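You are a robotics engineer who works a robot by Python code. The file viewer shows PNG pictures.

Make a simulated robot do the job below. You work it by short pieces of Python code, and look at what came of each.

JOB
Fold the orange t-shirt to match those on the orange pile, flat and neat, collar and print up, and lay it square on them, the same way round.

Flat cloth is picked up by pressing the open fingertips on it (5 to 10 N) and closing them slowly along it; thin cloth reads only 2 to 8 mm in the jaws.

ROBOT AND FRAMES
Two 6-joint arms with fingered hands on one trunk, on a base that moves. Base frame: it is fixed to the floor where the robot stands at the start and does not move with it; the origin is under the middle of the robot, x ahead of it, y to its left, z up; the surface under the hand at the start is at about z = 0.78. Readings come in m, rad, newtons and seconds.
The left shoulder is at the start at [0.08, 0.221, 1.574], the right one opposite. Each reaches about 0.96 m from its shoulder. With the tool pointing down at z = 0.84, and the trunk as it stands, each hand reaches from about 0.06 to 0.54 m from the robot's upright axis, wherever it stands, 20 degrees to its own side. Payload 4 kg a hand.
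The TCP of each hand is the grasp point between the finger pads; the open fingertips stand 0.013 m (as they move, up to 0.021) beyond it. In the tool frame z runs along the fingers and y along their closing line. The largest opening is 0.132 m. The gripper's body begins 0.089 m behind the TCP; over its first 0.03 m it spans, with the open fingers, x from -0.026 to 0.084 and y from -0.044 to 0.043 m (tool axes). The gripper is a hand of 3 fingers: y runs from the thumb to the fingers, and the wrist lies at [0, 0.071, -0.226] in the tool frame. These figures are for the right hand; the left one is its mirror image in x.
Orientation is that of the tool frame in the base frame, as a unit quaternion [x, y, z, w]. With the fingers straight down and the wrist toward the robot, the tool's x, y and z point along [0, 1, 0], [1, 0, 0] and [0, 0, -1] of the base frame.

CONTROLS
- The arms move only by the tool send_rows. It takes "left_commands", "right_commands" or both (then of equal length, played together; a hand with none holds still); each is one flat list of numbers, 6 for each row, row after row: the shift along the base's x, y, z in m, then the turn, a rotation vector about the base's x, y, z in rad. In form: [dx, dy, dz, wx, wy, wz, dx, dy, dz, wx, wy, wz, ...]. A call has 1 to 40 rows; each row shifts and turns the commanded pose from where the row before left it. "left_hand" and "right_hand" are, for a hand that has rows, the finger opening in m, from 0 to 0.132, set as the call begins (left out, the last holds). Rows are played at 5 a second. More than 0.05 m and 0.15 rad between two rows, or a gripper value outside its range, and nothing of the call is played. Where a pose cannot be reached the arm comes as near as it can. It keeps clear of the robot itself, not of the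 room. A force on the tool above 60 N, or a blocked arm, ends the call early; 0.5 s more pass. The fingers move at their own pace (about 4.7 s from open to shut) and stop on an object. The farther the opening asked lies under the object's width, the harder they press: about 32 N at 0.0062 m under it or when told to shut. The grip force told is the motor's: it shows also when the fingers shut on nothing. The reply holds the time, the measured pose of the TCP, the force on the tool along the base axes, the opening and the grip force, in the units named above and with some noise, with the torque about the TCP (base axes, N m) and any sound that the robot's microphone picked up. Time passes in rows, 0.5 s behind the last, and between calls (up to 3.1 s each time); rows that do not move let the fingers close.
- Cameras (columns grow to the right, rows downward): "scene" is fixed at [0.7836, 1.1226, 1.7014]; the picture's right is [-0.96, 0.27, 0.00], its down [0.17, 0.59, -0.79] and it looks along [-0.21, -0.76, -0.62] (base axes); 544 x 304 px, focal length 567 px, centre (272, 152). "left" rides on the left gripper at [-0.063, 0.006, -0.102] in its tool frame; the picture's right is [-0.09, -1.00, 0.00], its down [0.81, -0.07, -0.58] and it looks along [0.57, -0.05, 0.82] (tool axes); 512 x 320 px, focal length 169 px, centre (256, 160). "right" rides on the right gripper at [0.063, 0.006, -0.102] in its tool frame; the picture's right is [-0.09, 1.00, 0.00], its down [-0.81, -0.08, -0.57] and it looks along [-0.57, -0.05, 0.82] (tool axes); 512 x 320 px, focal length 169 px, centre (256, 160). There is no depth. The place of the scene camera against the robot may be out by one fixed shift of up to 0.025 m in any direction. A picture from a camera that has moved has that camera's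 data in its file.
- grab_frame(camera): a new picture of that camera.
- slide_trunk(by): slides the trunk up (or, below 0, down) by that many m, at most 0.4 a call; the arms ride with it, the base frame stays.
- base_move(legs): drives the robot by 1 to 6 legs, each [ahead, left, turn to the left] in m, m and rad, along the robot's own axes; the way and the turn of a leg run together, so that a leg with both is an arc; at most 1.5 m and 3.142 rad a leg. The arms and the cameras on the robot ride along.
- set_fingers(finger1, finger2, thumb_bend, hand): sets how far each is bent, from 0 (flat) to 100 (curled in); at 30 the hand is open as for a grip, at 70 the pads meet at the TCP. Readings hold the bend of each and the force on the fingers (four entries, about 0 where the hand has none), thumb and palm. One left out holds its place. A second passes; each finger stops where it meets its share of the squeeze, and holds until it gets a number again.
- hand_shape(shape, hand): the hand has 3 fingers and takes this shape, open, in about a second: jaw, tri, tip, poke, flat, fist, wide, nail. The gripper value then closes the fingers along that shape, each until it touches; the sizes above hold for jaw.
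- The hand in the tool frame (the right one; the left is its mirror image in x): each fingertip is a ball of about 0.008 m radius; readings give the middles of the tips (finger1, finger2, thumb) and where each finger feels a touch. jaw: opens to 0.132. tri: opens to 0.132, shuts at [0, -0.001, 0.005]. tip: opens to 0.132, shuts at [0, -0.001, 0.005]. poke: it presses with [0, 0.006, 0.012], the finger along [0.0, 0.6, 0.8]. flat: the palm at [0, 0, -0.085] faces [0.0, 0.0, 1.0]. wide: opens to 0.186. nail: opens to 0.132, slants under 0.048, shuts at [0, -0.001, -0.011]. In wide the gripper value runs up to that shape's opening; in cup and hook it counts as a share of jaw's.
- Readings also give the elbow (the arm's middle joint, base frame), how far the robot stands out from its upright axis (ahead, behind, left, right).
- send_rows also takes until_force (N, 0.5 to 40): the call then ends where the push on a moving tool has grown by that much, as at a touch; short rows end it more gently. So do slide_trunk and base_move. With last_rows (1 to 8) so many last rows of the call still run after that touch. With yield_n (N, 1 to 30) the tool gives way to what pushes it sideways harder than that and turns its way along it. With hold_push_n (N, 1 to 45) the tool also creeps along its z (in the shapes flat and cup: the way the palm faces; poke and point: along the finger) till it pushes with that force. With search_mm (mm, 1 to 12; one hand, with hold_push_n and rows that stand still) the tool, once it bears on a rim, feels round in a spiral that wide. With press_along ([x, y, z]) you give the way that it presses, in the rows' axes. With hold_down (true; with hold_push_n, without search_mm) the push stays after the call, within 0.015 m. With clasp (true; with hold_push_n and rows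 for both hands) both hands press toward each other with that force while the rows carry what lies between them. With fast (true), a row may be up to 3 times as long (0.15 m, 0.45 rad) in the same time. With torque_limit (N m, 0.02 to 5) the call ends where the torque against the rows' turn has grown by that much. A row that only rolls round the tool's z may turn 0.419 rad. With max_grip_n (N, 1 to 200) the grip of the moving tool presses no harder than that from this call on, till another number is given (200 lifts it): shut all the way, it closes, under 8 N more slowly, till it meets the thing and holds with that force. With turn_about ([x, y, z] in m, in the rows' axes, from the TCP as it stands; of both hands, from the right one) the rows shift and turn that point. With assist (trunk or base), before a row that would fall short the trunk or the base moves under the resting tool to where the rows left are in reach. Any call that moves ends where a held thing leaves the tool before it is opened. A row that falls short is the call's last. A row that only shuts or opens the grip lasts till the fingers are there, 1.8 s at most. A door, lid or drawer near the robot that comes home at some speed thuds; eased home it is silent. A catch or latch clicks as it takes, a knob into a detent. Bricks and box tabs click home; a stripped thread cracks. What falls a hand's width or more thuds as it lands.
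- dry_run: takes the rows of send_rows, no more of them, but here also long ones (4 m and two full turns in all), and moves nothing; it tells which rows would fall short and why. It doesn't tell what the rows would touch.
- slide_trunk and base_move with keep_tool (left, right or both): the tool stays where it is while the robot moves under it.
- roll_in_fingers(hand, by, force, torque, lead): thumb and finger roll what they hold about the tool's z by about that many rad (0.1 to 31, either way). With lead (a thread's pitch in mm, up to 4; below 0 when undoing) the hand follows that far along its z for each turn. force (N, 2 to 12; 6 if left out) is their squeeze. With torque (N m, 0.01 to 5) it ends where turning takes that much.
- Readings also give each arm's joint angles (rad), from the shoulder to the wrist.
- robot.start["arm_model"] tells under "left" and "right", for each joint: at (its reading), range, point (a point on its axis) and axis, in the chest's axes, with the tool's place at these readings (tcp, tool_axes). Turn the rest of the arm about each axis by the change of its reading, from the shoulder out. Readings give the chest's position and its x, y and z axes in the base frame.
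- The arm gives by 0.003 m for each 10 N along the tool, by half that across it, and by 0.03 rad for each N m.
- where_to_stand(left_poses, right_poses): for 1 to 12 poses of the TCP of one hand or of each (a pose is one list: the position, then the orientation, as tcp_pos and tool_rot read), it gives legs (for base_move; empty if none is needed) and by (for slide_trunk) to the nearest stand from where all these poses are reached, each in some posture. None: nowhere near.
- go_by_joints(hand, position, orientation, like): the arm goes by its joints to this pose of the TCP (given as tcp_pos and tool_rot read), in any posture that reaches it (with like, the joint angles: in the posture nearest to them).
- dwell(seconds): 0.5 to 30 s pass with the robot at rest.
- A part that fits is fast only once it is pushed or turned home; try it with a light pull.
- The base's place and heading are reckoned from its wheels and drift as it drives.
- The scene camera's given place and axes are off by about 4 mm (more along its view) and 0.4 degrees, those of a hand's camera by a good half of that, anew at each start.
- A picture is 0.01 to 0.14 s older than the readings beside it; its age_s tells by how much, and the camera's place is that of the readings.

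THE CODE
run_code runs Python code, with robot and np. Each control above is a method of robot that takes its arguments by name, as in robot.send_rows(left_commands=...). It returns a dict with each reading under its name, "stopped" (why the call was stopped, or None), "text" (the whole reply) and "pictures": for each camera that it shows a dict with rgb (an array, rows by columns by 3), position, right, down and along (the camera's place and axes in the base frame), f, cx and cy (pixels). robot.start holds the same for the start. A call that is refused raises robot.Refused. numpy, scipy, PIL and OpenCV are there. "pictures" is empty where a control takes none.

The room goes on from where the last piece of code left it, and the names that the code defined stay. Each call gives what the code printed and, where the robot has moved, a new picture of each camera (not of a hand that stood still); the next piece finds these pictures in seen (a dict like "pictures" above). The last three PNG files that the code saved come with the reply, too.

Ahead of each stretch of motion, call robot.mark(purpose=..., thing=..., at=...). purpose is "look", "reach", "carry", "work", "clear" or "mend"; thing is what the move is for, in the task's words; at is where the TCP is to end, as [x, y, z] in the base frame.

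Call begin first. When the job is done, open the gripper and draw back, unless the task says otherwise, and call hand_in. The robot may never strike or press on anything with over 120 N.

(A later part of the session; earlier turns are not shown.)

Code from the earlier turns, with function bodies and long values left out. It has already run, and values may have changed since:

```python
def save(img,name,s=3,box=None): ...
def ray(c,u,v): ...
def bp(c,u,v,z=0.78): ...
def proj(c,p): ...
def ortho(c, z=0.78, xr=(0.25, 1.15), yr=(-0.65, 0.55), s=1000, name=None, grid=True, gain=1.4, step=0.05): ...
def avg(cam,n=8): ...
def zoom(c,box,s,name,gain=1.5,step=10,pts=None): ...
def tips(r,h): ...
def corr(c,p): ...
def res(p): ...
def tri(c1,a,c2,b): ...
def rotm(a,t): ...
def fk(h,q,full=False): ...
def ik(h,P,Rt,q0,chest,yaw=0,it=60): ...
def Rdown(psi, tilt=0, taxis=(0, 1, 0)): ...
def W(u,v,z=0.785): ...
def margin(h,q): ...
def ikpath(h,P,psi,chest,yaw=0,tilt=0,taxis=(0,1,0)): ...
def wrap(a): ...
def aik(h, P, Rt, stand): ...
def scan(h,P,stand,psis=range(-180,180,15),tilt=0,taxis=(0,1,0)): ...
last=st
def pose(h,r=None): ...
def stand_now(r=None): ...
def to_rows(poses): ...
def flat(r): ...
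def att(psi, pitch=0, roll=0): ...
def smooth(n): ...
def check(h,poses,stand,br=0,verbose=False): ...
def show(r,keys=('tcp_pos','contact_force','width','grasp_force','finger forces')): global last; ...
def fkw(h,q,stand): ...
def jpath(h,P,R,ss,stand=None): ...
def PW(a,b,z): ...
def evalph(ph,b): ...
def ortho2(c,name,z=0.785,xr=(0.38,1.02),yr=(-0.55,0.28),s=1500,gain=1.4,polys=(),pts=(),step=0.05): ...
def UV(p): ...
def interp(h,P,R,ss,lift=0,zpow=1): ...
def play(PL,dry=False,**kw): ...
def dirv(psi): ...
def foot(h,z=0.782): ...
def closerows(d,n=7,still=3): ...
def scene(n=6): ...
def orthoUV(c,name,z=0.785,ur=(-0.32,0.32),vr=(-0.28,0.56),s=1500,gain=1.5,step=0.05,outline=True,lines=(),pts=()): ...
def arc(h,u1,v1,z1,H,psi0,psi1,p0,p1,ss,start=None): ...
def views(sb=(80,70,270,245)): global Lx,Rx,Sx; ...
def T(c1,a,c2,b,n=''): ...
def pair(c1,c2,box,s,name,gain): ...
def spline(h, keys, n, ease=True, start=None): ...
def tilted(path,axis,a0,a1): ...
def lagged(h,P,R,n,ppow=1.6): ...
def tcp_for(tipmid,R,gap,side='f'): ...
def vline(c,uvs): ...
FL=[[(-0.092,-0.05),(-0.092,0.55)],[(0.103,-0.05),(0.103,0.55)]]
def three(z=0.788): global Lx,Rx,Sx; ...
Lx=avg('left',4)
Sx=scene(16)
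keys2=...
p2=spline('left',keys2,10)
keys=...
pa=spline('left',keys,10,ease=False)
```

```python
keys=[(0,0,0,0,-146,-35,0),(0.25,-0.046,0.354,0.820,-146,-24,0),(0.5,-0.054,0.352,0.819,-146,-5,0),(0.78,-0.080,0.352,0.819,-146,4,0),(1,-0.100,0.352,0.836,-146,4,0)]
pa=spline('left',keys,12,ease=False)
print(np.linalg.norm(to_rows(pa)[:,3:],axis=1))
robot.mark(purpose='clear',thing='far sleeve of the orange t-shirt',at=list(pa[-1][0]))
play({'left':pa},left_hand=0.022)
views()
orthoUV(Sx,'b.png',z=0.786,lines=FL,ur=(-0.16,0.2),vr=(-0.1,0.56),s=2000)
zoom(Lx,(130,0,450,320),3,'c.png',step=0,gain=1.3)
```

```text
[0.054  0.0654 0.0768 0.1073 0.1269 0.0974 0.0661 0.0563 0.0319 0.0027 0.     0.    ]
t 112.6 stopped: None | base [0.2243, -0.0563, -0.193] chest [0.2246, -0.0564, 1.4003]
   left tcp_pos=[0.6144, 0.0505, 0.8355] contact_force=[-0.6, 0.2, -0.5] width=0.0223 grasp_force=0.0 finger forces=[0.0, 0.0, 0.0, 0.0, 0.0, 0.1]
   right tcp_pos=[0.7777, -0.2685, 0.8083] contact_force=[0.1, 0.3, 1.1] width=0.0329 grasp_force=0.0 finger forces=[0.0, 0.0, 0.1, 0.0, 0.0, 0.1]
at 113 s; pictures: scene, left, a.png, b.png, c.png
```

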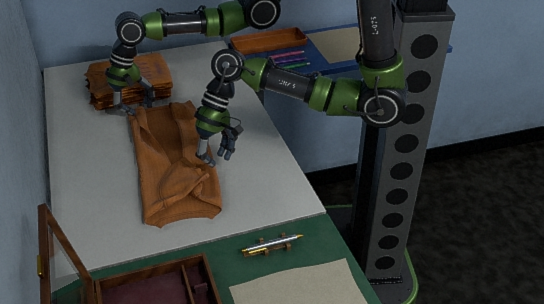

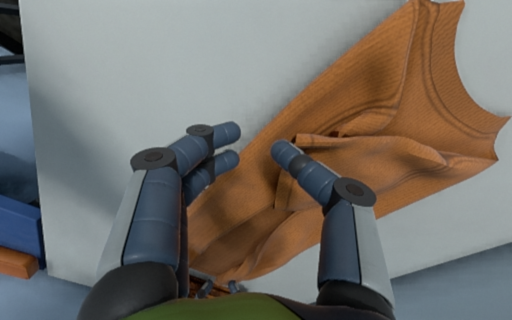

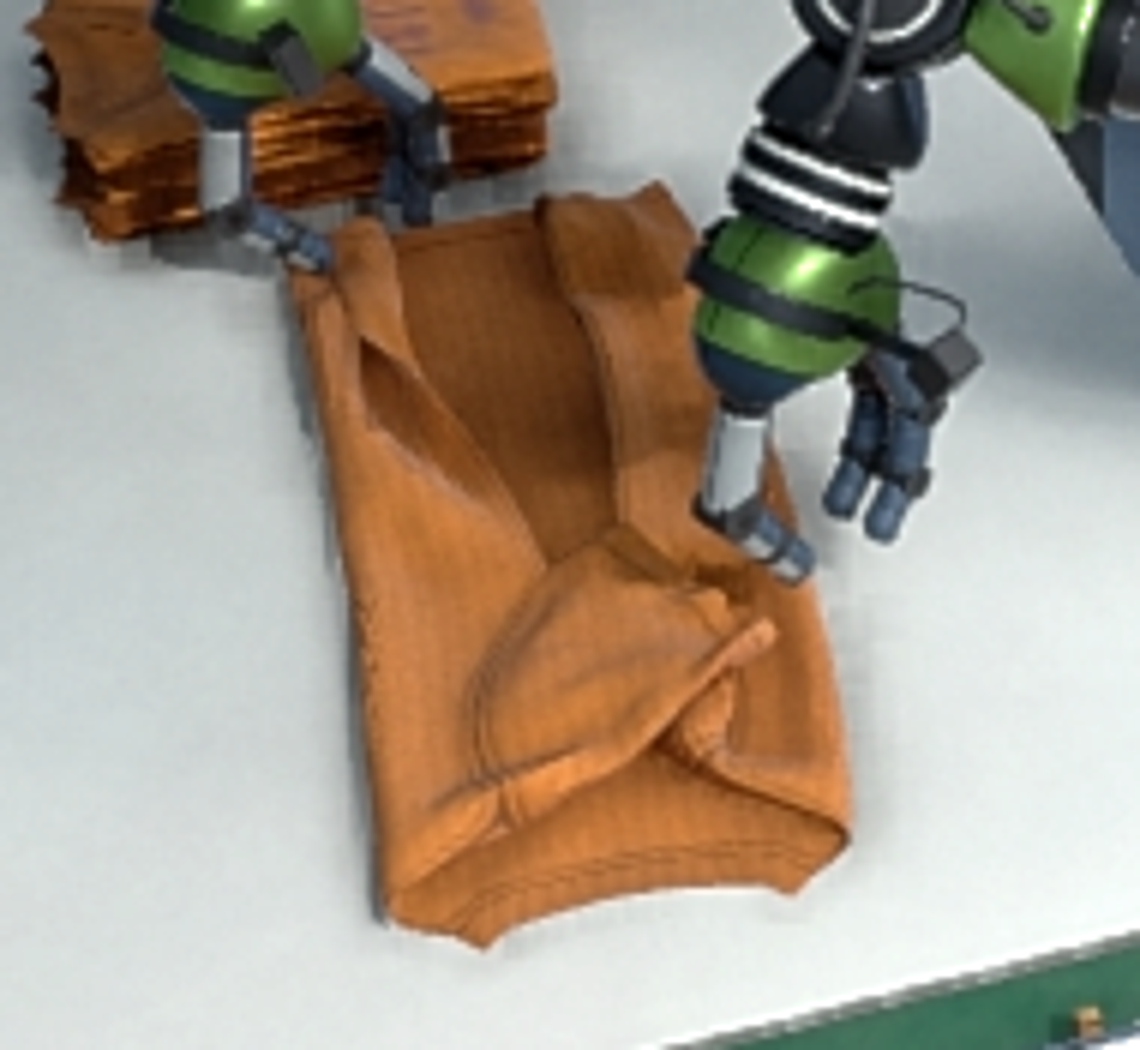

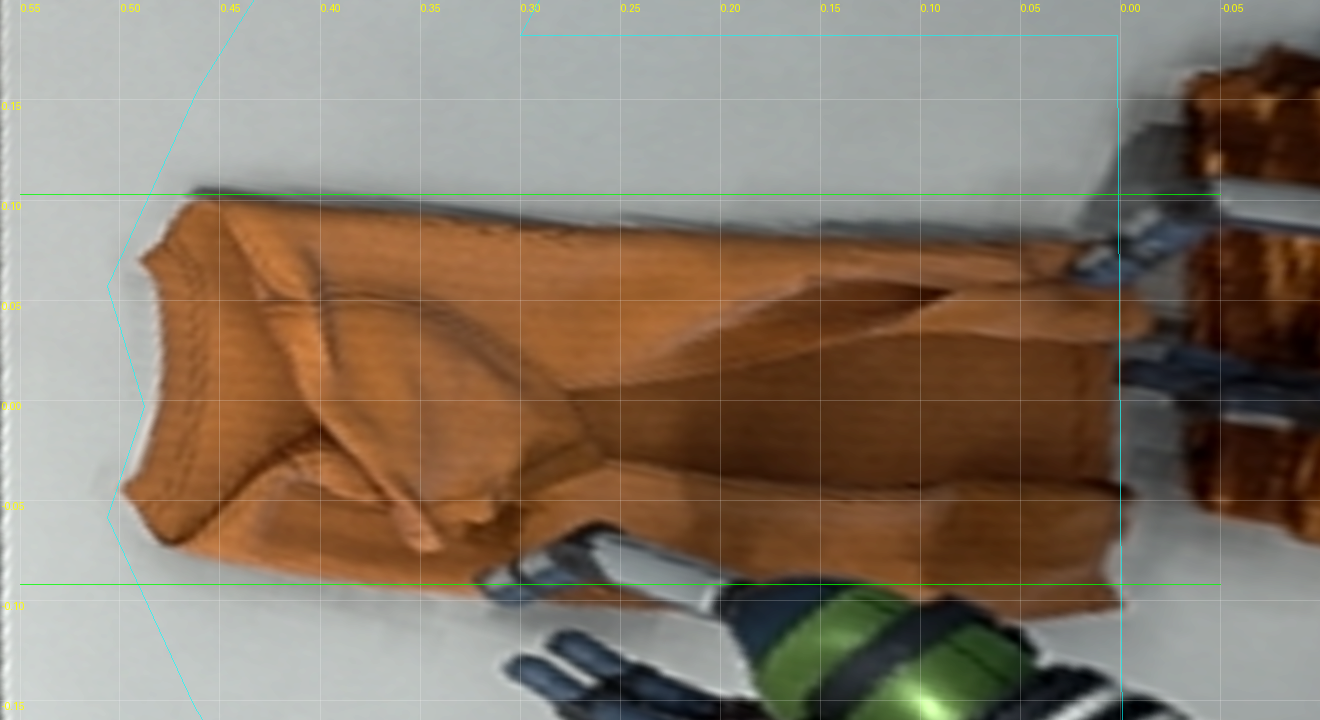

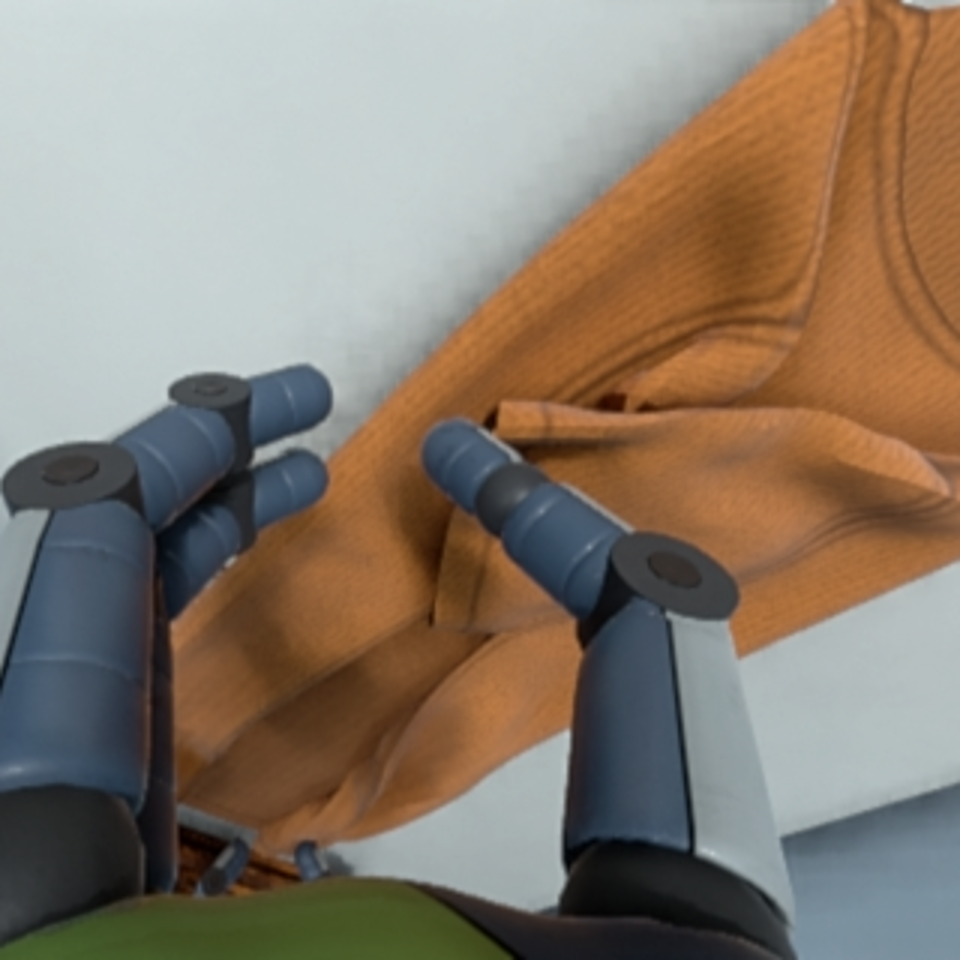

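```python
for h in('left','right'):
    print(h,[ (j['range']) for j in robot.start['arm_model'][h]['joints']] if 'joints' in robot.start['arm_model'][h] else robot.start['arm_model'][h])
print({k:v for k,v in last.items() if 'joint' in k or 'elbow' in k})
st=stand_now()
def mm(h,P,R,st):
    o=aik(h,P,R,st)
    return (o[0][1],o[1][1],o[0][4]) if o else (-9,-9,9)
for name,P in [('pile near',PW(0.03,0.065,0.87)),('pile far',PW(0.27,0.065,1.05))]:
    print(name)
    for pit in (0,-20,-35,-50,-65):
        print(pit,' '.join('%d:%.2f/%.2f'%(ps,*mm('left',P,att(ps,pit),st)[:2]) for ps in range(110,230,15)),'D %.2f'%mm('left',P,att(160,pit),st)[2])
```

```text
left {'at': [0.71367, 0.56165, 0.0, 0.90949, -0.47665, -1.98863, -0.79395], 'range': [[-1.8675, 1.8675], [-1.15192, 2.16421], [0.0, 0.0], [0.03491, 2.56563], [-2.86234, 2.86234], [-2.00713, 2.00713], [-3.00197, 3.00197]], 'point': [[0.0747, 0.2195, 0.1042], [0.075, 0.2196, 0.0005], [0.1206, 0.2589, -0.0945], [0.2512, 0.3716, -0.296], [0.3308, 0.4404, -0.3443], [0.5058, 0.5919, -0.3668], [0.4612, 0.5919, -0.4207]], 'axis': [[-0.0032, -0.0008, 1.0], [0.6546, -0.756, 0.0015], [0.0, 0.0, 0.0], [0.6546, -0.756, 0.0015], [-0.7525, -0.6514, 0.0967], [0.5485, -0.7013, -0.4553], [0.6385, -0.0003, 0.7697]], 'slides': [False, False, False, False, False, False, False], 'tcp': [0.4364, 0.592, -0.5928], 'tool_axes': [[0.0005, 1.0, 0.0], [1.0, -0.0005, 0.0056], [0.0056, 0.0, -1.0]]}
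right {'at': [0.12479, 0.74368, 0.0, 0.58695, -0.08884, -2.02196, -0.13631], 'range': [[-1.8675, 1.8675], [-1.15192, 2.16421], [0.0, 0.0], [0.03491, 2.56563], [-2.86234, 2.86234], [-2.00713, 2.00713], [-3.00197, 3.00197]], 'point': [[0.0747, -0.2221, 0.1038], [0.075, -0.2221, 0.0002], [0.1509, -0.2315, -0.0824], [0.3554, -0.2569, -0.2492], [0.4522, -0.269, -0.3118], [0.6765, -0.2971, -0.3664], [0.6317, -0.297, -0.4202]], 'axis': [[0.0032, 0.0008, -1.0], [-0.1244, -0.9922, -0.0012], [0.0, 0.0, 0.0], [-0.1244, -0.9922, -0.0012], [0.9645, -0.1207, -0.2348], [-0.1033, -0.991, 0.085], [-0.6391, 0.0006, -0.7691]], 'slides': [False, False, False, False, False, False, False], 'tcp': [0.6069, -0.2967, -0.5923], 'tool_axes': [[-0.0012, 1.0, 0.0018], [1.0, 0.0012, 0.0048], [0.0048, 0.0018, -1.0]]}
{'left_joint angles': [-0.312, -0.333, 0.0, 2.11, -0.553, -1.471, -2.072], 'left_elbow': [0.268, 0.187, 1.034], 'right_joint angles': [-0.229, 0.354, 0.0, 1.281, 0.147, -1.22, 2.791], 'right_elbow': [0.423, -0.283, 1.062], "left joints allow a turn about the tool's z of": [0.698, -0.698]}
pile near
0 110:0.20/-0.06 125:-0.14/-0.28 140:0.20/-0.06 155:0.52/0.13 170:0.77/0.27 185:0.64/0.37 200:0.51/0.42 215:0.39/0.39 D 0.64
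-20 110:0.37/0.16 125:-0.13/-0.27 140:0.38/0.17 155:0.76/0.48 170:0.89/0.66 185:0.69/0.69 200:0.50/0.50 215:-9.00/-9.00 D 0.61
-35 110:0.76/0.58 125:-0.12/-0.26 140:0.77/0.59 155:0.89/0.89 170:0.83/0.83 185:0.67/0.67 200:0.46/0.46 215:-9.00/-9.00 D 0.61
-50 110:1.07/1.18 125:-0.22/-0.08 140:0.96/0.96 155:0.85/0.85 170:0.77/0.77 185:0.59/0.59 200:-9.00/-9.00 215:-9.00/-9.00 D 0.63
-65 110:0.38/0.52 125:-0.27/-0.13 140:0.40/0.53 155:0.71/0.82 170:0.71/0.71 185:-9.00/-9.00 200:-9.00/-9.00 215:-9.00/-9.00 D 0.67
pile far
0 110:0.46/0.14 125:0.21/-0.06 140:-0.12/-0.27 155:0.17/-0.08 170:0.47/0.12 185:-9.00/-9.00 200:-9.00/-9.00 215:-9.00/-9.00 D 0.71
-20 110:0.61/0.39 125:0.26/0.09 140:-0.12/-0.26 155:0.23/0.06 170:0.58/0.36 185:0.79/0.59 200:0.32/0.32 215:-9.00/-9.00 D 0.65
-35 110:0.80/0.66 125:0.41/0.29 140:-0.11/-0.25 155:0.37/0.24 170:0.76/0.63 185:0.90/0.88 200:0.40/0.40 215:-9.00/-9.00 D 0.62
-50 110:1.13/1.08 125:0.82/0.73 140:-0.08/-0.21 155:0.77/0.68 170:1.12/1.06 185:0.88/0.88 200:-9.00/-9.00 215:-9.00/-9.00 D 0.62
-65 110:0.96/1.03 125:0.89/1.11 140:-0.14/0.00 155:0.87/1.08 170:0.96/1.05 185:0.72/0.72 200:-9.00/-9.00 215:-9.00/-9.00 D 0.63
at 113 s; pictures: none, as the robot has not moved
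```

```python
Sx=scene(16);Lx=avg('left',8);Rx=avg('right',8)
zoom(Sx,(125,95,230,230),9,'a.png',step=5,gain=2.0)
zoom(Lx,(180,60,512,310),4,'b.png',step=10,gain=1.5)
zoom(Rx,(160,90,420,310),5,'c.png',step=10,gain=2.0)
```

```text
at 113 s; pictures: a.png, b.png, c.png
```

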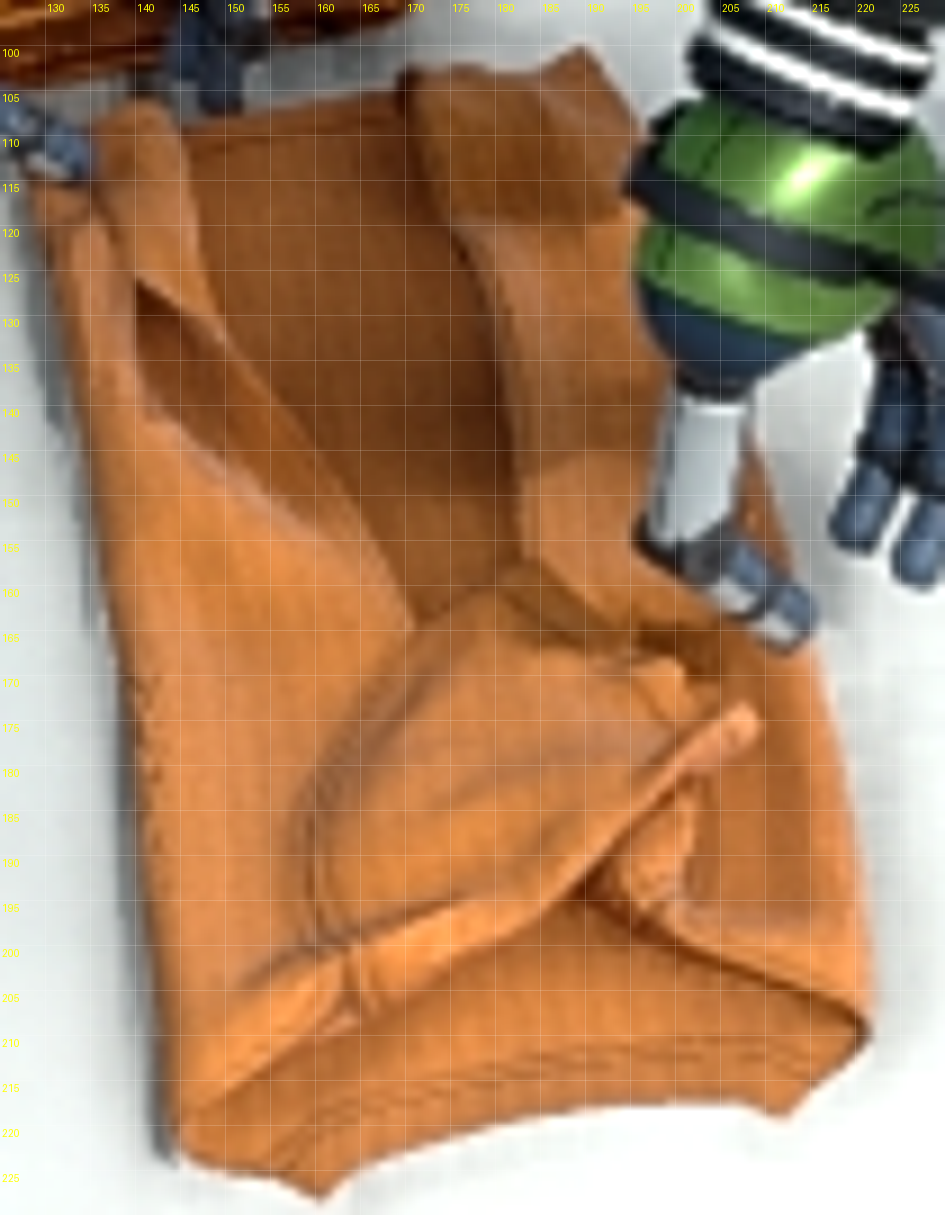

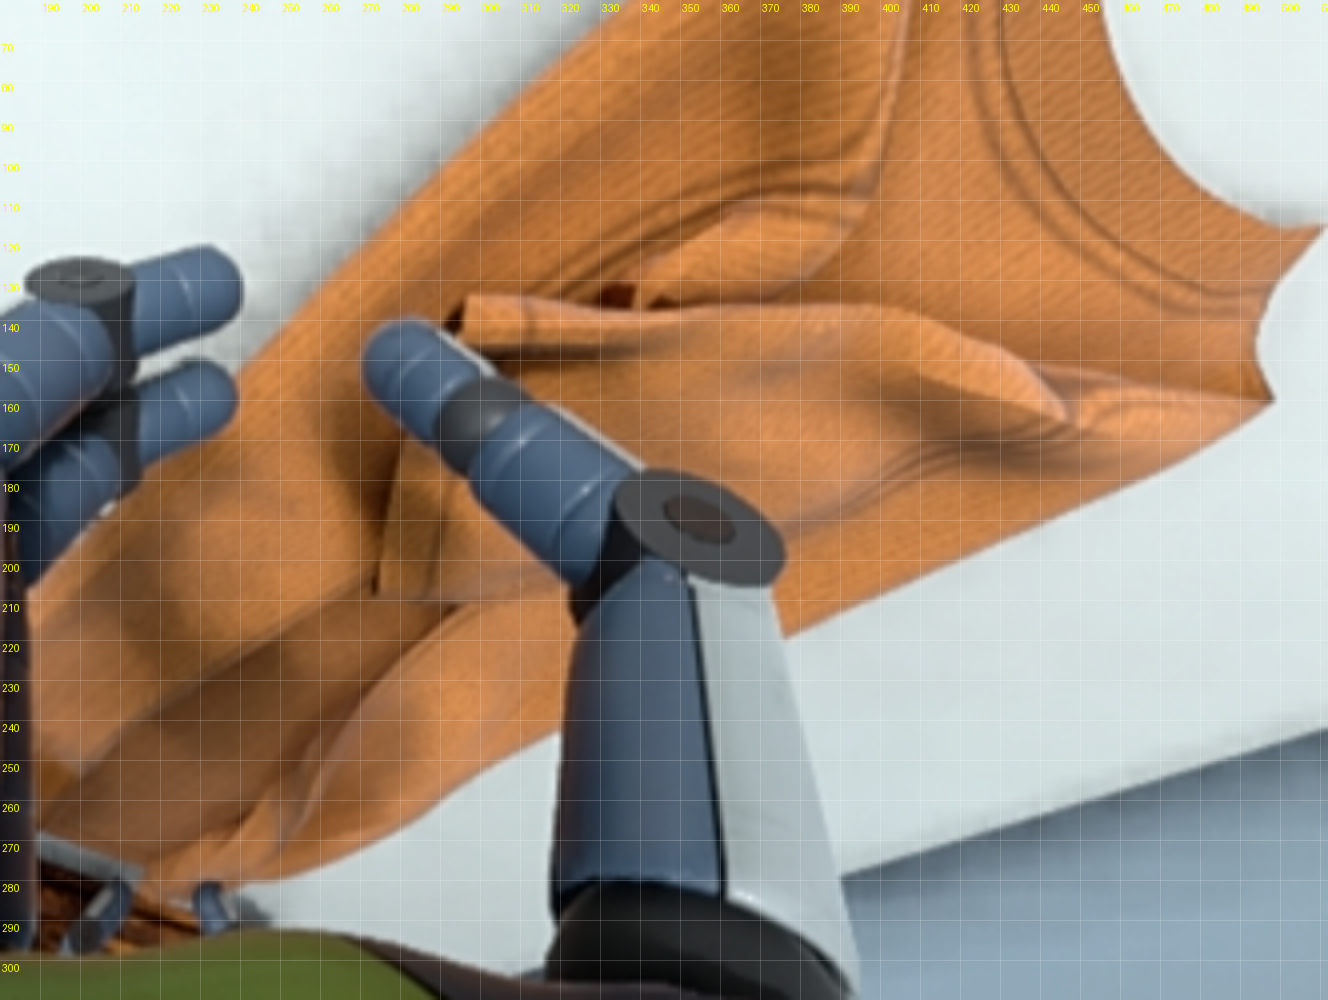

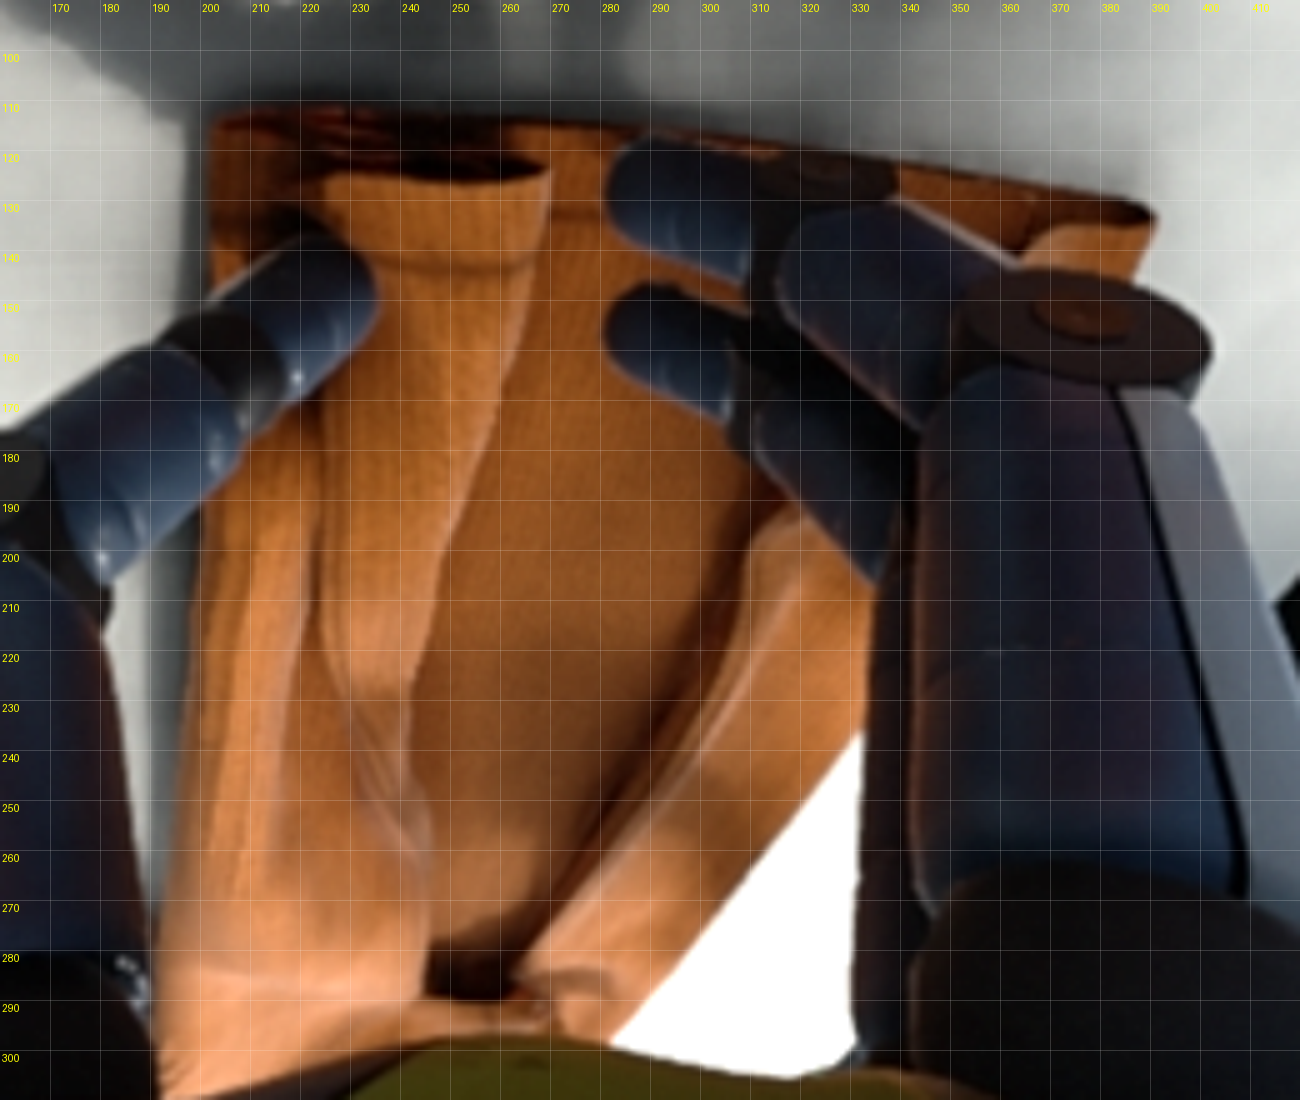

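```python
T(Sx,(208.5,174),Lx,(297,135),'slv tip')
T(Sx,(162,199),Lx,(447,165),'seam top')
T(Sx,(178,194.5),Lx,(412,155),'edge mid')
T(Sx,(181,160.5),Lx,(274,208),'cuff lo')
T(Sx,(143,106),Rx,(268,123),'far hem Z loop')
T(Sx,(190,100),Rx,(391,133),'near hem corner')
T(Sx,(144,219),Lx,(498,160),'far shoulder')
T(Sx,(160,228),Lx,(511,116),'far collar tip')
T(Sx,(141,141),Lx,(262,250),'flap ridge')
T(Sx,(141,141),Rx,(214,255),'flap ridge R')
T(Sx,(140,126),Rx,(228,225),'seam cross')
print(UV(bp(Rx,202,114,0.787)),UV(bp(Rx,270,115,0.785)),UV(bp(Rx,340,122,0.785)),UV(bp(Rx,385,129,0.785)))
```

```text
slv tip uv [-0.0714  0.3701] z 0.8069 err 0.0039
seam top uv [0.0506 0.4271] z 0.8095 err 0.0070
edge mid uv [0.0147 0.4171] z 0.8081 err 0.0012
cuff lo uv [-0.0199  0.2764] z 0.7935 err 0.0027
far hem Z loop uv [0.0337 0.0059] z 0.7983 err 0.0021
near hem corner uv [-0.1034  0.0051] z 0.7906 err 0.0012
far shoulder uv [0.0995 0.4599] z 0.7933 err 0.0050
far collar tip uv [0.0702 0.487 ] z 0.7823 err 0.0034
flap ridge uv [0.062  0.1367] z 0.7697 err 0.0070
flap ridge R uv [0.0625 0.1697] z 0.7981 err 0.0017
seam cross uv [0.0546 0.1094] z 0.8042 err 0.0030
[0.0806 0.0084] [0.0292 0.0037] [-0.0408  0.0021] [-0.1012  0.0033]
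at 113 s; pictures: none, as the robot has not moved
```

```python
def seg_d(a,b,c,d,n=25):
    s=np.linspace(0,1,n)[:,None]; A=a+(b-a)*s; B=c+(d-c)*s
    return np.linalg.norm(A[:,None]-B[None],axis=2).min()
def body(h,P,R,st):
    o=aik(h,P,R,st)
    if not o: return None
    q,m,E,Wp,D=o[0]; sg=1 if h=='right' else -1
    f=lambda x,y,z:np.array(P)+R@np.array([sg*x,y,z])
    return dict(m=m,D=D,caps={'fore':(E,Wp,0.048),'wr':(f(0,0.02,-0.15),Wp,0.048),'palm':(f(0,0,-0.10),f(0,0.01,-0.14),0.04),'cam':(f(0.04,0.006,-0.11),f(0.067,0.006,-0.106),0.021),
       'fin':(f(0,0.045,-0.045),f(0,0.03,-0.1),0.024),'th':(f(0,-0.045,-0.045),f(0,-0.03,-0.1),0.012)})
def clear(PLp,PRp,st):
    a=body('left',*PLp,st);b=body('right',*PRp,st)
    if a is None or b is None: return (-9,'reach %s %s'%(a is not None,b is not None),-9,-9)
    best=min((seg_d(x[0],x[1],y[0],y[1])-x[2]-y[2],k+'-'+l) for k,x in a['caps'].items() for l,y in b['caps'].items())
    return best[0],best[1],a['m'],b['m']
def K(u,v,z,psi,pit,roll): return (W(u,v,z),att(psi,pit,roll))
st=stand_now()
for cz in (1.33,1.40,1.5,1.58):
  s2=st[:3]+(cz,)
  print('chest',cz)
  for nm,a,b in [('hem r12',K(0.055,0.043,0.796,-85,4,-12),K(-0.077,0.04,0.796,-85,4,12)),
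               ('hem r10 y10',K(0.055,0.043,0.796,-75,4,-10),K(-0.077,0.04,0.796,-75,4,10)),
               ('hem r10 y-10',K(0.055,0.043,0.796,-95,4,-10),K(-0.077,0.04,0.796,-95,4,10)),
               ('hem r16',K(0.055,0.043,0.796,-85,4,-16),K(-0.077,0.04,0.796,-85,4,16)),
               ('hem seq',K(0.055,0.06,0.80,-85,35,0),K(-0.077,0.04,0.796,-85,1.5,0)),
               ('mid',K(0.066,0.27,0.97,-88,30,-12),K(-0.066,0.27,0.97,-88,4,12)),
               ('collar',K(0.076,0.45,0.83,-90,40,-12),K(-0.056,0.45,0.83,-90,10,12)),
               ('collar2',K(0.076,0.45,0.83,-90,45,-12),K(-0.056,0.45,0.83,-90,25,20)),
               ('fold r12',K(0.06,0.285,0.80,-90,4,-12),K(-0.07,0.285,0.80,-90,4,12)),
               ('fold r16',K(0.06,0.285,0.80,-90,4,-16),K(-0.07,0.285,0.80,-90,4,16)),
               ('fold seq',K(0.06,0.30,0.805,-90,35,0),K(-0.07,0.285,0.80,-90,1.5,0))]:
    print('  ',nm,'%.3f %s %.2f %.2f'%clear(a,b,s2))
def dry2(keysL,keysR):
    a=[pose('left')]+keysL;b=[pose('right')]+keysR
    print(robot.dry_run(left_commands=flat(to_rows(a)),right_commands=flat(to_rows(b)))['text'])
dry2([K(-0.05,0.3,0.9,-120,4,0),K(0.055,0.2,0.9,-95,4,-12),K(0.055,0.043,0.85,-85,4,-12),K(0.055,0.043,0.796,-85,4,-12)],
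     [K(0.03,0.03,0.88,-150,10,0),K(-0.077,0.04,0.88,-100,4,12),K(-0.077,0.04,0.85,-85,4,12),K(-0.077,0.04,0.796,-85,4,12)])
```

```text
chest 1.33
   hem r12 -9.000 reach False True -9.00 -9.00
   hem r10 y10 -9.000 reach False True -9.00 -9.00
   hem r10 y-10 -9.000 reach False True -9.00 -9.00
   hem r16 -9.000 reach False True -9.00 -9.00
   hem seq 0.030 fin-cam 0.20 0.09
   mid 0.010 fore-th -0.43 0.16
   collar -0.043 fore-wr 0.00 0.65
   collar2 -0.075 fore-wr 0.01 0.62
   fold r12 -0.021 fore-wr -0.12 0.63
   fold r16 -0.012 fore-wr -0.14 0.69
   fold seq 0.028 fin-cam 0.12 0.49
chest 1.4
   hem r12 -9.000 reach False True -9.00 -9.00
   hem r10 y10 -9.000 reach False True -9.00 -9.00
   hem r10 y-10 -9.000 reach False True -9.00 -9.00
   hem r16 -9.000 reach False True -9.00 -9.00
   hem seq 0.030 fin-cam 0.41 0.24
   mid 0.020 fore-palm -0.26 0.34
   collar -0.025 fore-wr 0.20 0.70
   collar2 -0.070 fore-wr 0.21 0.63
   fold r12 0.000 fore-wr 0.06 0.81
   fold r16 0.015 fore-wr 0.04 0.88
   fold seq 0.028 fin-cam 0.32 0.66
chest 1.5
   hem r12 -9.000 reach False True -9.00 -9.00
   hem r10 y10 -9.000 reach False True -9.00 -9.00
   hem r10 y-10 -9.000 reach False True -9.00 -9.00
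   hem r16 -9.000 reach False True -9.00 -9.00
   hem seq 0.030 fin-cam 0.48 0.48
   mid 0.030 cam-cam 0.01 0.60
   collar 0.011 fore-fore 0.52 0.78
   collar2 -0.004 fore-fore 0.55 0.45
   fold r12 0.001 cam-cam 0.40 1.08
   fold r16 0.018 cam-cam 0.36 1.09
   fold seq 0.028 fin-cam 0.63 0.91
chest 1.58
   hem r12 -9.000 reach False True -9.00 -9.00
   hem r10 y10 -9.000 reach False True -9.00 -9.00
   hem r10 y-10 -9.000 reach False True -9.00 -9.00
   hem r16 -9.000 reach False True -9.00 -9.00
   hem seq -9.000 reach False True -9.00 -9.00
   mid 0.030 cam-cam 0.24 0.80
   collar -9.000 reach False False -9.00 -9.00
   collar2 -9.000 reach False False -9.00 -9.00
   fold r12 -9.000 reach False True -9.00 -9.00
   fold r16 -9.000 reach False True -9.00 -9.00
   fold seq 0.028 fin-cam 0.65 0.61
left hand would fall short: row 2, 3, 4 (row 2: joint 5 at its end (1 is at the shoulder); short by 0.114 m and 0.367 rad; no clear posture reaches the last pose from here; it does with the base 0.212 m ahead and -0.212 to the left and the trunk moved by 0.15; with assist the robot looks for a place from which the rows are in reach)
left fingertips at the last pose, as now bent (base frame): [[0.777, -0.269, 0.795], [0.8, -0.268, 0.79], [0.785, -0.23, 0.791]]
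right fingertips at the last pose, as now bent (base frame): [[0.672, -0.283, 0.795], [0.648, -0.285, 0.79], [0.656, -0.235, 0.79]]
at 113 s; pictures: scene
```

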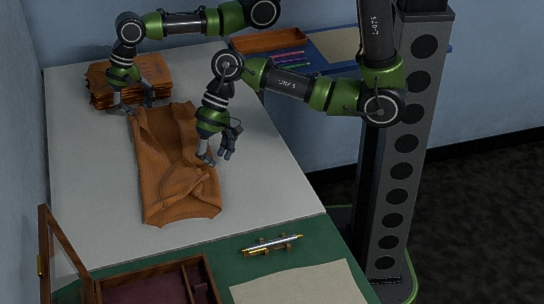

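```python
st=stand_now()
def chk2(PLa,PRa,st=None):
    st=st or stand_now()
    cs=[clear(a,b,st) for a,b in zip(PLa,PRa)]
    i=int(np.argmin([c[0] for c in cs]))
    print('clear min %.3f %s at %d | margins L %.2f R %.2f'%(cs[i][0],cs[i][1],i,min(c[2] for c in cs),min(c[3] for c in cs)))
    for h,pp in(('L',PLa),('R',PRa)):
        r=to_rows(pp);print('  ',h,'max step %.3f m %.3f rad'%(np.linalg.norm(r[:,:3],axis=1).max(),np.linalg.norm(r[:,3:],axis=1).max()))
def lowest(h,P,R,gap=0.042):
    sg=1 if h=='right' else -1; g=gap/2
    pts=[(0.012,g+0.008,0.005,0.008),(-0.012,g+0.008,0.005,0.008),(0,-g-0.008,0.004,0.008),(0.016,g+0.03,-0.045,0.011),(-0.016,g+0.03,-0.045,0.011),(0,-g-0.032,-0.04,0.011),(sg*0.067,0.006,-0.106,0.021)]
    return min((np.array(P)+R@np.array(p[:3]))[2]-p[3] for p in pts)
HL=K(0.053,0.043,0.850,94,1.5,0);HR=K(-0.076,0.040,0.850,-86,1.5,0)
n=34;ss=smooth(n)
jp=jpath('left',*HL,ss)
pl=[(p+np.array([0,0,0.05*np.sin(np.pi*s)**0.8]),R) for (p,R),s in zip(jp,ss)]
pl[-1]=HL
pr=spline('right',[(0,0,0,0,-159,15,0),(0.15,0.038,0.028,0.835,-157,13,0),(0.35,0.01,0.036,0.868,-138,8,0),(0.7,-0.062,0.04,0.868,-98,2,0),(1,-0.076,0.040,0.850,-86,1.5,0)],20)
pr=pr+[pr[-1]]*(n-20)
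chk2(pl,pr)
for (p,R) in pl[::3]: print(np.r_[UV(p),p[2]],R[:,2],'low %.3f'%lowest('left',p,R))
check('left',pl,st);check('right',pr,st)
play({'left':pl,'right':pr},dry=True)
for nm,a,b in [('hem',K(0.053,0.043,0.796,94,1.5,0),K(-0.076,0.04,0.796,-86,1.5,0)),
               ('up',K(0.055,0.12,0.885,93,10,0),K(-0.074,0.12,0.885,-87,-10,0)),
               ('mid',K(0.058,0.25,0.962,90,0,0),K(-0.071,0.26,0.962,-90,0,0)),
               ('down',K(0.066,0.36,0.895,88,-25,0),K(-0.063,0.37,0.895,-92,25,0)),
               ('land',K(0.072,0.40,0.828,87,-40,0),K(-0.057,0.418,0.828,-93,40,0)),
               ('stroke',K(0.08,0.49,0.83,87,0,0),K(-0.049,0.50,0.83,-93,0,0))]:
    print('  ',nm,'%.3f %s %.2f %.2f'%clear(a,b,st),aik('right',*b,st)[0][4] if aik('right',*b,st) else None)
```

```text
clear min 0.001 palm-cam at 34 | margins L 0.46 R 0.13
   L max step 0.023 m 0.167 rad
   R max step 0.016 m 0.146 rad
[-0.1005  0.3525  0.8355] [-0.0574 -0.0396 -0.9976] low 0.821
[-0.0813  0.3112  0.842 ] [ 0.0107 -0.209  -0.9779] low 0.826
[-0.0525  0.2598  0.8538] [ 0.125  -0.402  -0.9071] low 0.834
[-0.0143  0.2081  0.8738] [ 0.2878 -0.5574 -0.7787] low 0.849
[0.0303 0.166  0.8977] [ 0.4833 -0.6134 -0.6246] low 0.867
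[0.0748 0.1396 0.9164] [ 0.6709 -0.5404 -0.5078] low 0.881
[0.11   0.1273 0.9213] [ 0.7941 -0.3645 -0.4863] low 0.884
[0.128  0.1211 0.9106] [ 0.8048 -0.1568 -0.5725] low 0.879
[0.1258 0.112  0.8904] [ 0.6909  0.0069 -0.7229] low 0.864
[0.1078 0.0954 0.8705] [ 0.4865  0.086  -0.8694] low 0.850
[0.0827 0.0728 0.8576] [ 0.2534  0.0863 -0.9635] low 0.842
[0.0593 0.0497 0.8519] [ 0.0513  0.043  -0.9977] low 0.839
left margins 0.46 0.46 0.46 0.47 0.48 0.50 0.50 0.49 0.49 0.49 0.48 0.48 0.48 0.49 0.49 0.49 0.50 0.51 0.52 0.53 0.55 0.56 0.58 0.59 0.61 0.63 0.65 0.67 0.68 0.70 0.72 0.73 0.75 0.76 0.77 | max step 0.16 | max D 0.635 | min elbow z 1.02
right margins 0.22 0.22 0.22 0.23 0.25 0.29 0.38 0.50 0.56 0.51 0.44 0.37 0.29 0.24 0.20 0.17 0.15 0.14 0.13 0.13 0.13 0.13 0.13 0.13 0.13 0.13 0.13 0.13 0.13 0.13 0.13 0.13 0.13 0.13 0.13 | max step 0.14 | max D 0.617 | min elbow z 1.03
every row is in reach
left fingertips at the last pose, as now bent (base frame): [[0.797, -0.229, 0.846], [0.773, -0.231, 0.846], [0.787, -0.269, 0.846]]
right fingertips at the last pose, as now bent (base frame): [[0.672, -0.283, 0.846], [0.648, -0.285, 0.846], [0.656, -0.235, 0.845]]
   hem 0.001 palm-cam 0.87 0.25 0.5497333032633368
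   up 0.002 palm-cam 0.51 0.20 0.5005064145833522
   mid 0.002 palm-cam 0.20 0.26 0.4733590927305035
   down -0.008 fore-wr 0.16 0.39 0.6108270691018622
   land -9.000 reach True False -9.00 -9.00 None
   stroke -0.017 fore-wr 0.11 0.71 0.6652477277871508
at 113 s; pictures: scene
```

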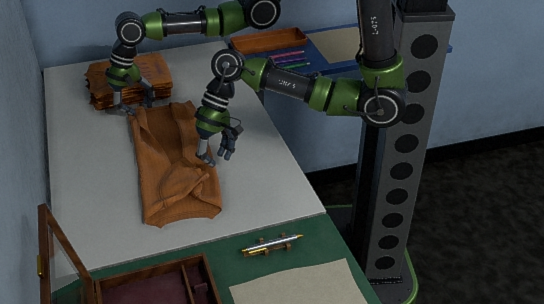

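```python
HL=K(0.054,0.044,0.846,94,1.5,0);HR=K(-0.079,0.041,0.846,-86,1.5,0)
n=35;s_=np.linspace(0,1,n+1);ss=0.75*s_+0.25*(3*s_**2-2*s_**3)
jp=jpath('left',*HL,ss)
pl=[(p+np.array([0,0,0.04*np.sin(np.pi*s)**0.8]),R) for (p,R),s in zip(jp,np.clip(ss,0,1))]
pl[-1]=HL
pr=spline('right',[(0,0,0,0,-159,15,0),(0.15,0.039,0.028,0.835,-157,13,0),(0.35,0.01,0.036,0.866,-138,8,0),(0.7,-0.064,0.04,0.864,-99,2,0),(1,-0.079,0.041,0.846,-86,1.5,0)],24)
pr=pr+[pr[-1]]*(n-24)
chk2(pl,pr)
play({'left':pl,'right':pr},dry=True)
robot.mark(purpose='reach',thing='hem of the orange t-shirt',at=list(W(-0.012,0.042,0.796)))
play({'left':pl,'right':pr},left_hand=0.043,right_hand=0.043)
views()
```

```text
clear min 0.005 palm-cam at 35 | margins L 0.46 R 0.14
   L max step 0.021 m 0.146 rad
   R max step 0.013 m 0.118 rad
every row is in reach
left fingertips at the last pose, as now bent (base frame): [[0.798, -0.228, 0.842], [0.774, -0.23, 0.842], [0.789, -0.268, 0.842]]
right fingertips at the last pose, as now bent (base frame): [[0.669, -0.282, 0.842], [0.645, -0.284, 0.842], [0.653, -0.234, 0.841]]
t 120.7 stopped: None | base [0.2243, -0.0563, -0.193] chest [0.2254, -0.0577, 1.4003]
   left tcp_pos=[0.7875, -0.2488, 0.8457] contact_force=[-0.5, 0.1, -1.2] width=0.0423 grasp_force=0.1 finger forces=[0.1, 0.1, 0.1, 0.0, 0.0, 0.1]
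   right tcp_pos=[0.655, -0.2601, 0.8456] contact_force=[-0.2, -0.1, -0.2] width=0.0435 grasp_force=0.1 finger forces=[0.0, 0.1, 0.1, 0.1, 0.0, 0.0]
at 121 s; pictures: scene, right, left, a.png, b.png, c.png
```

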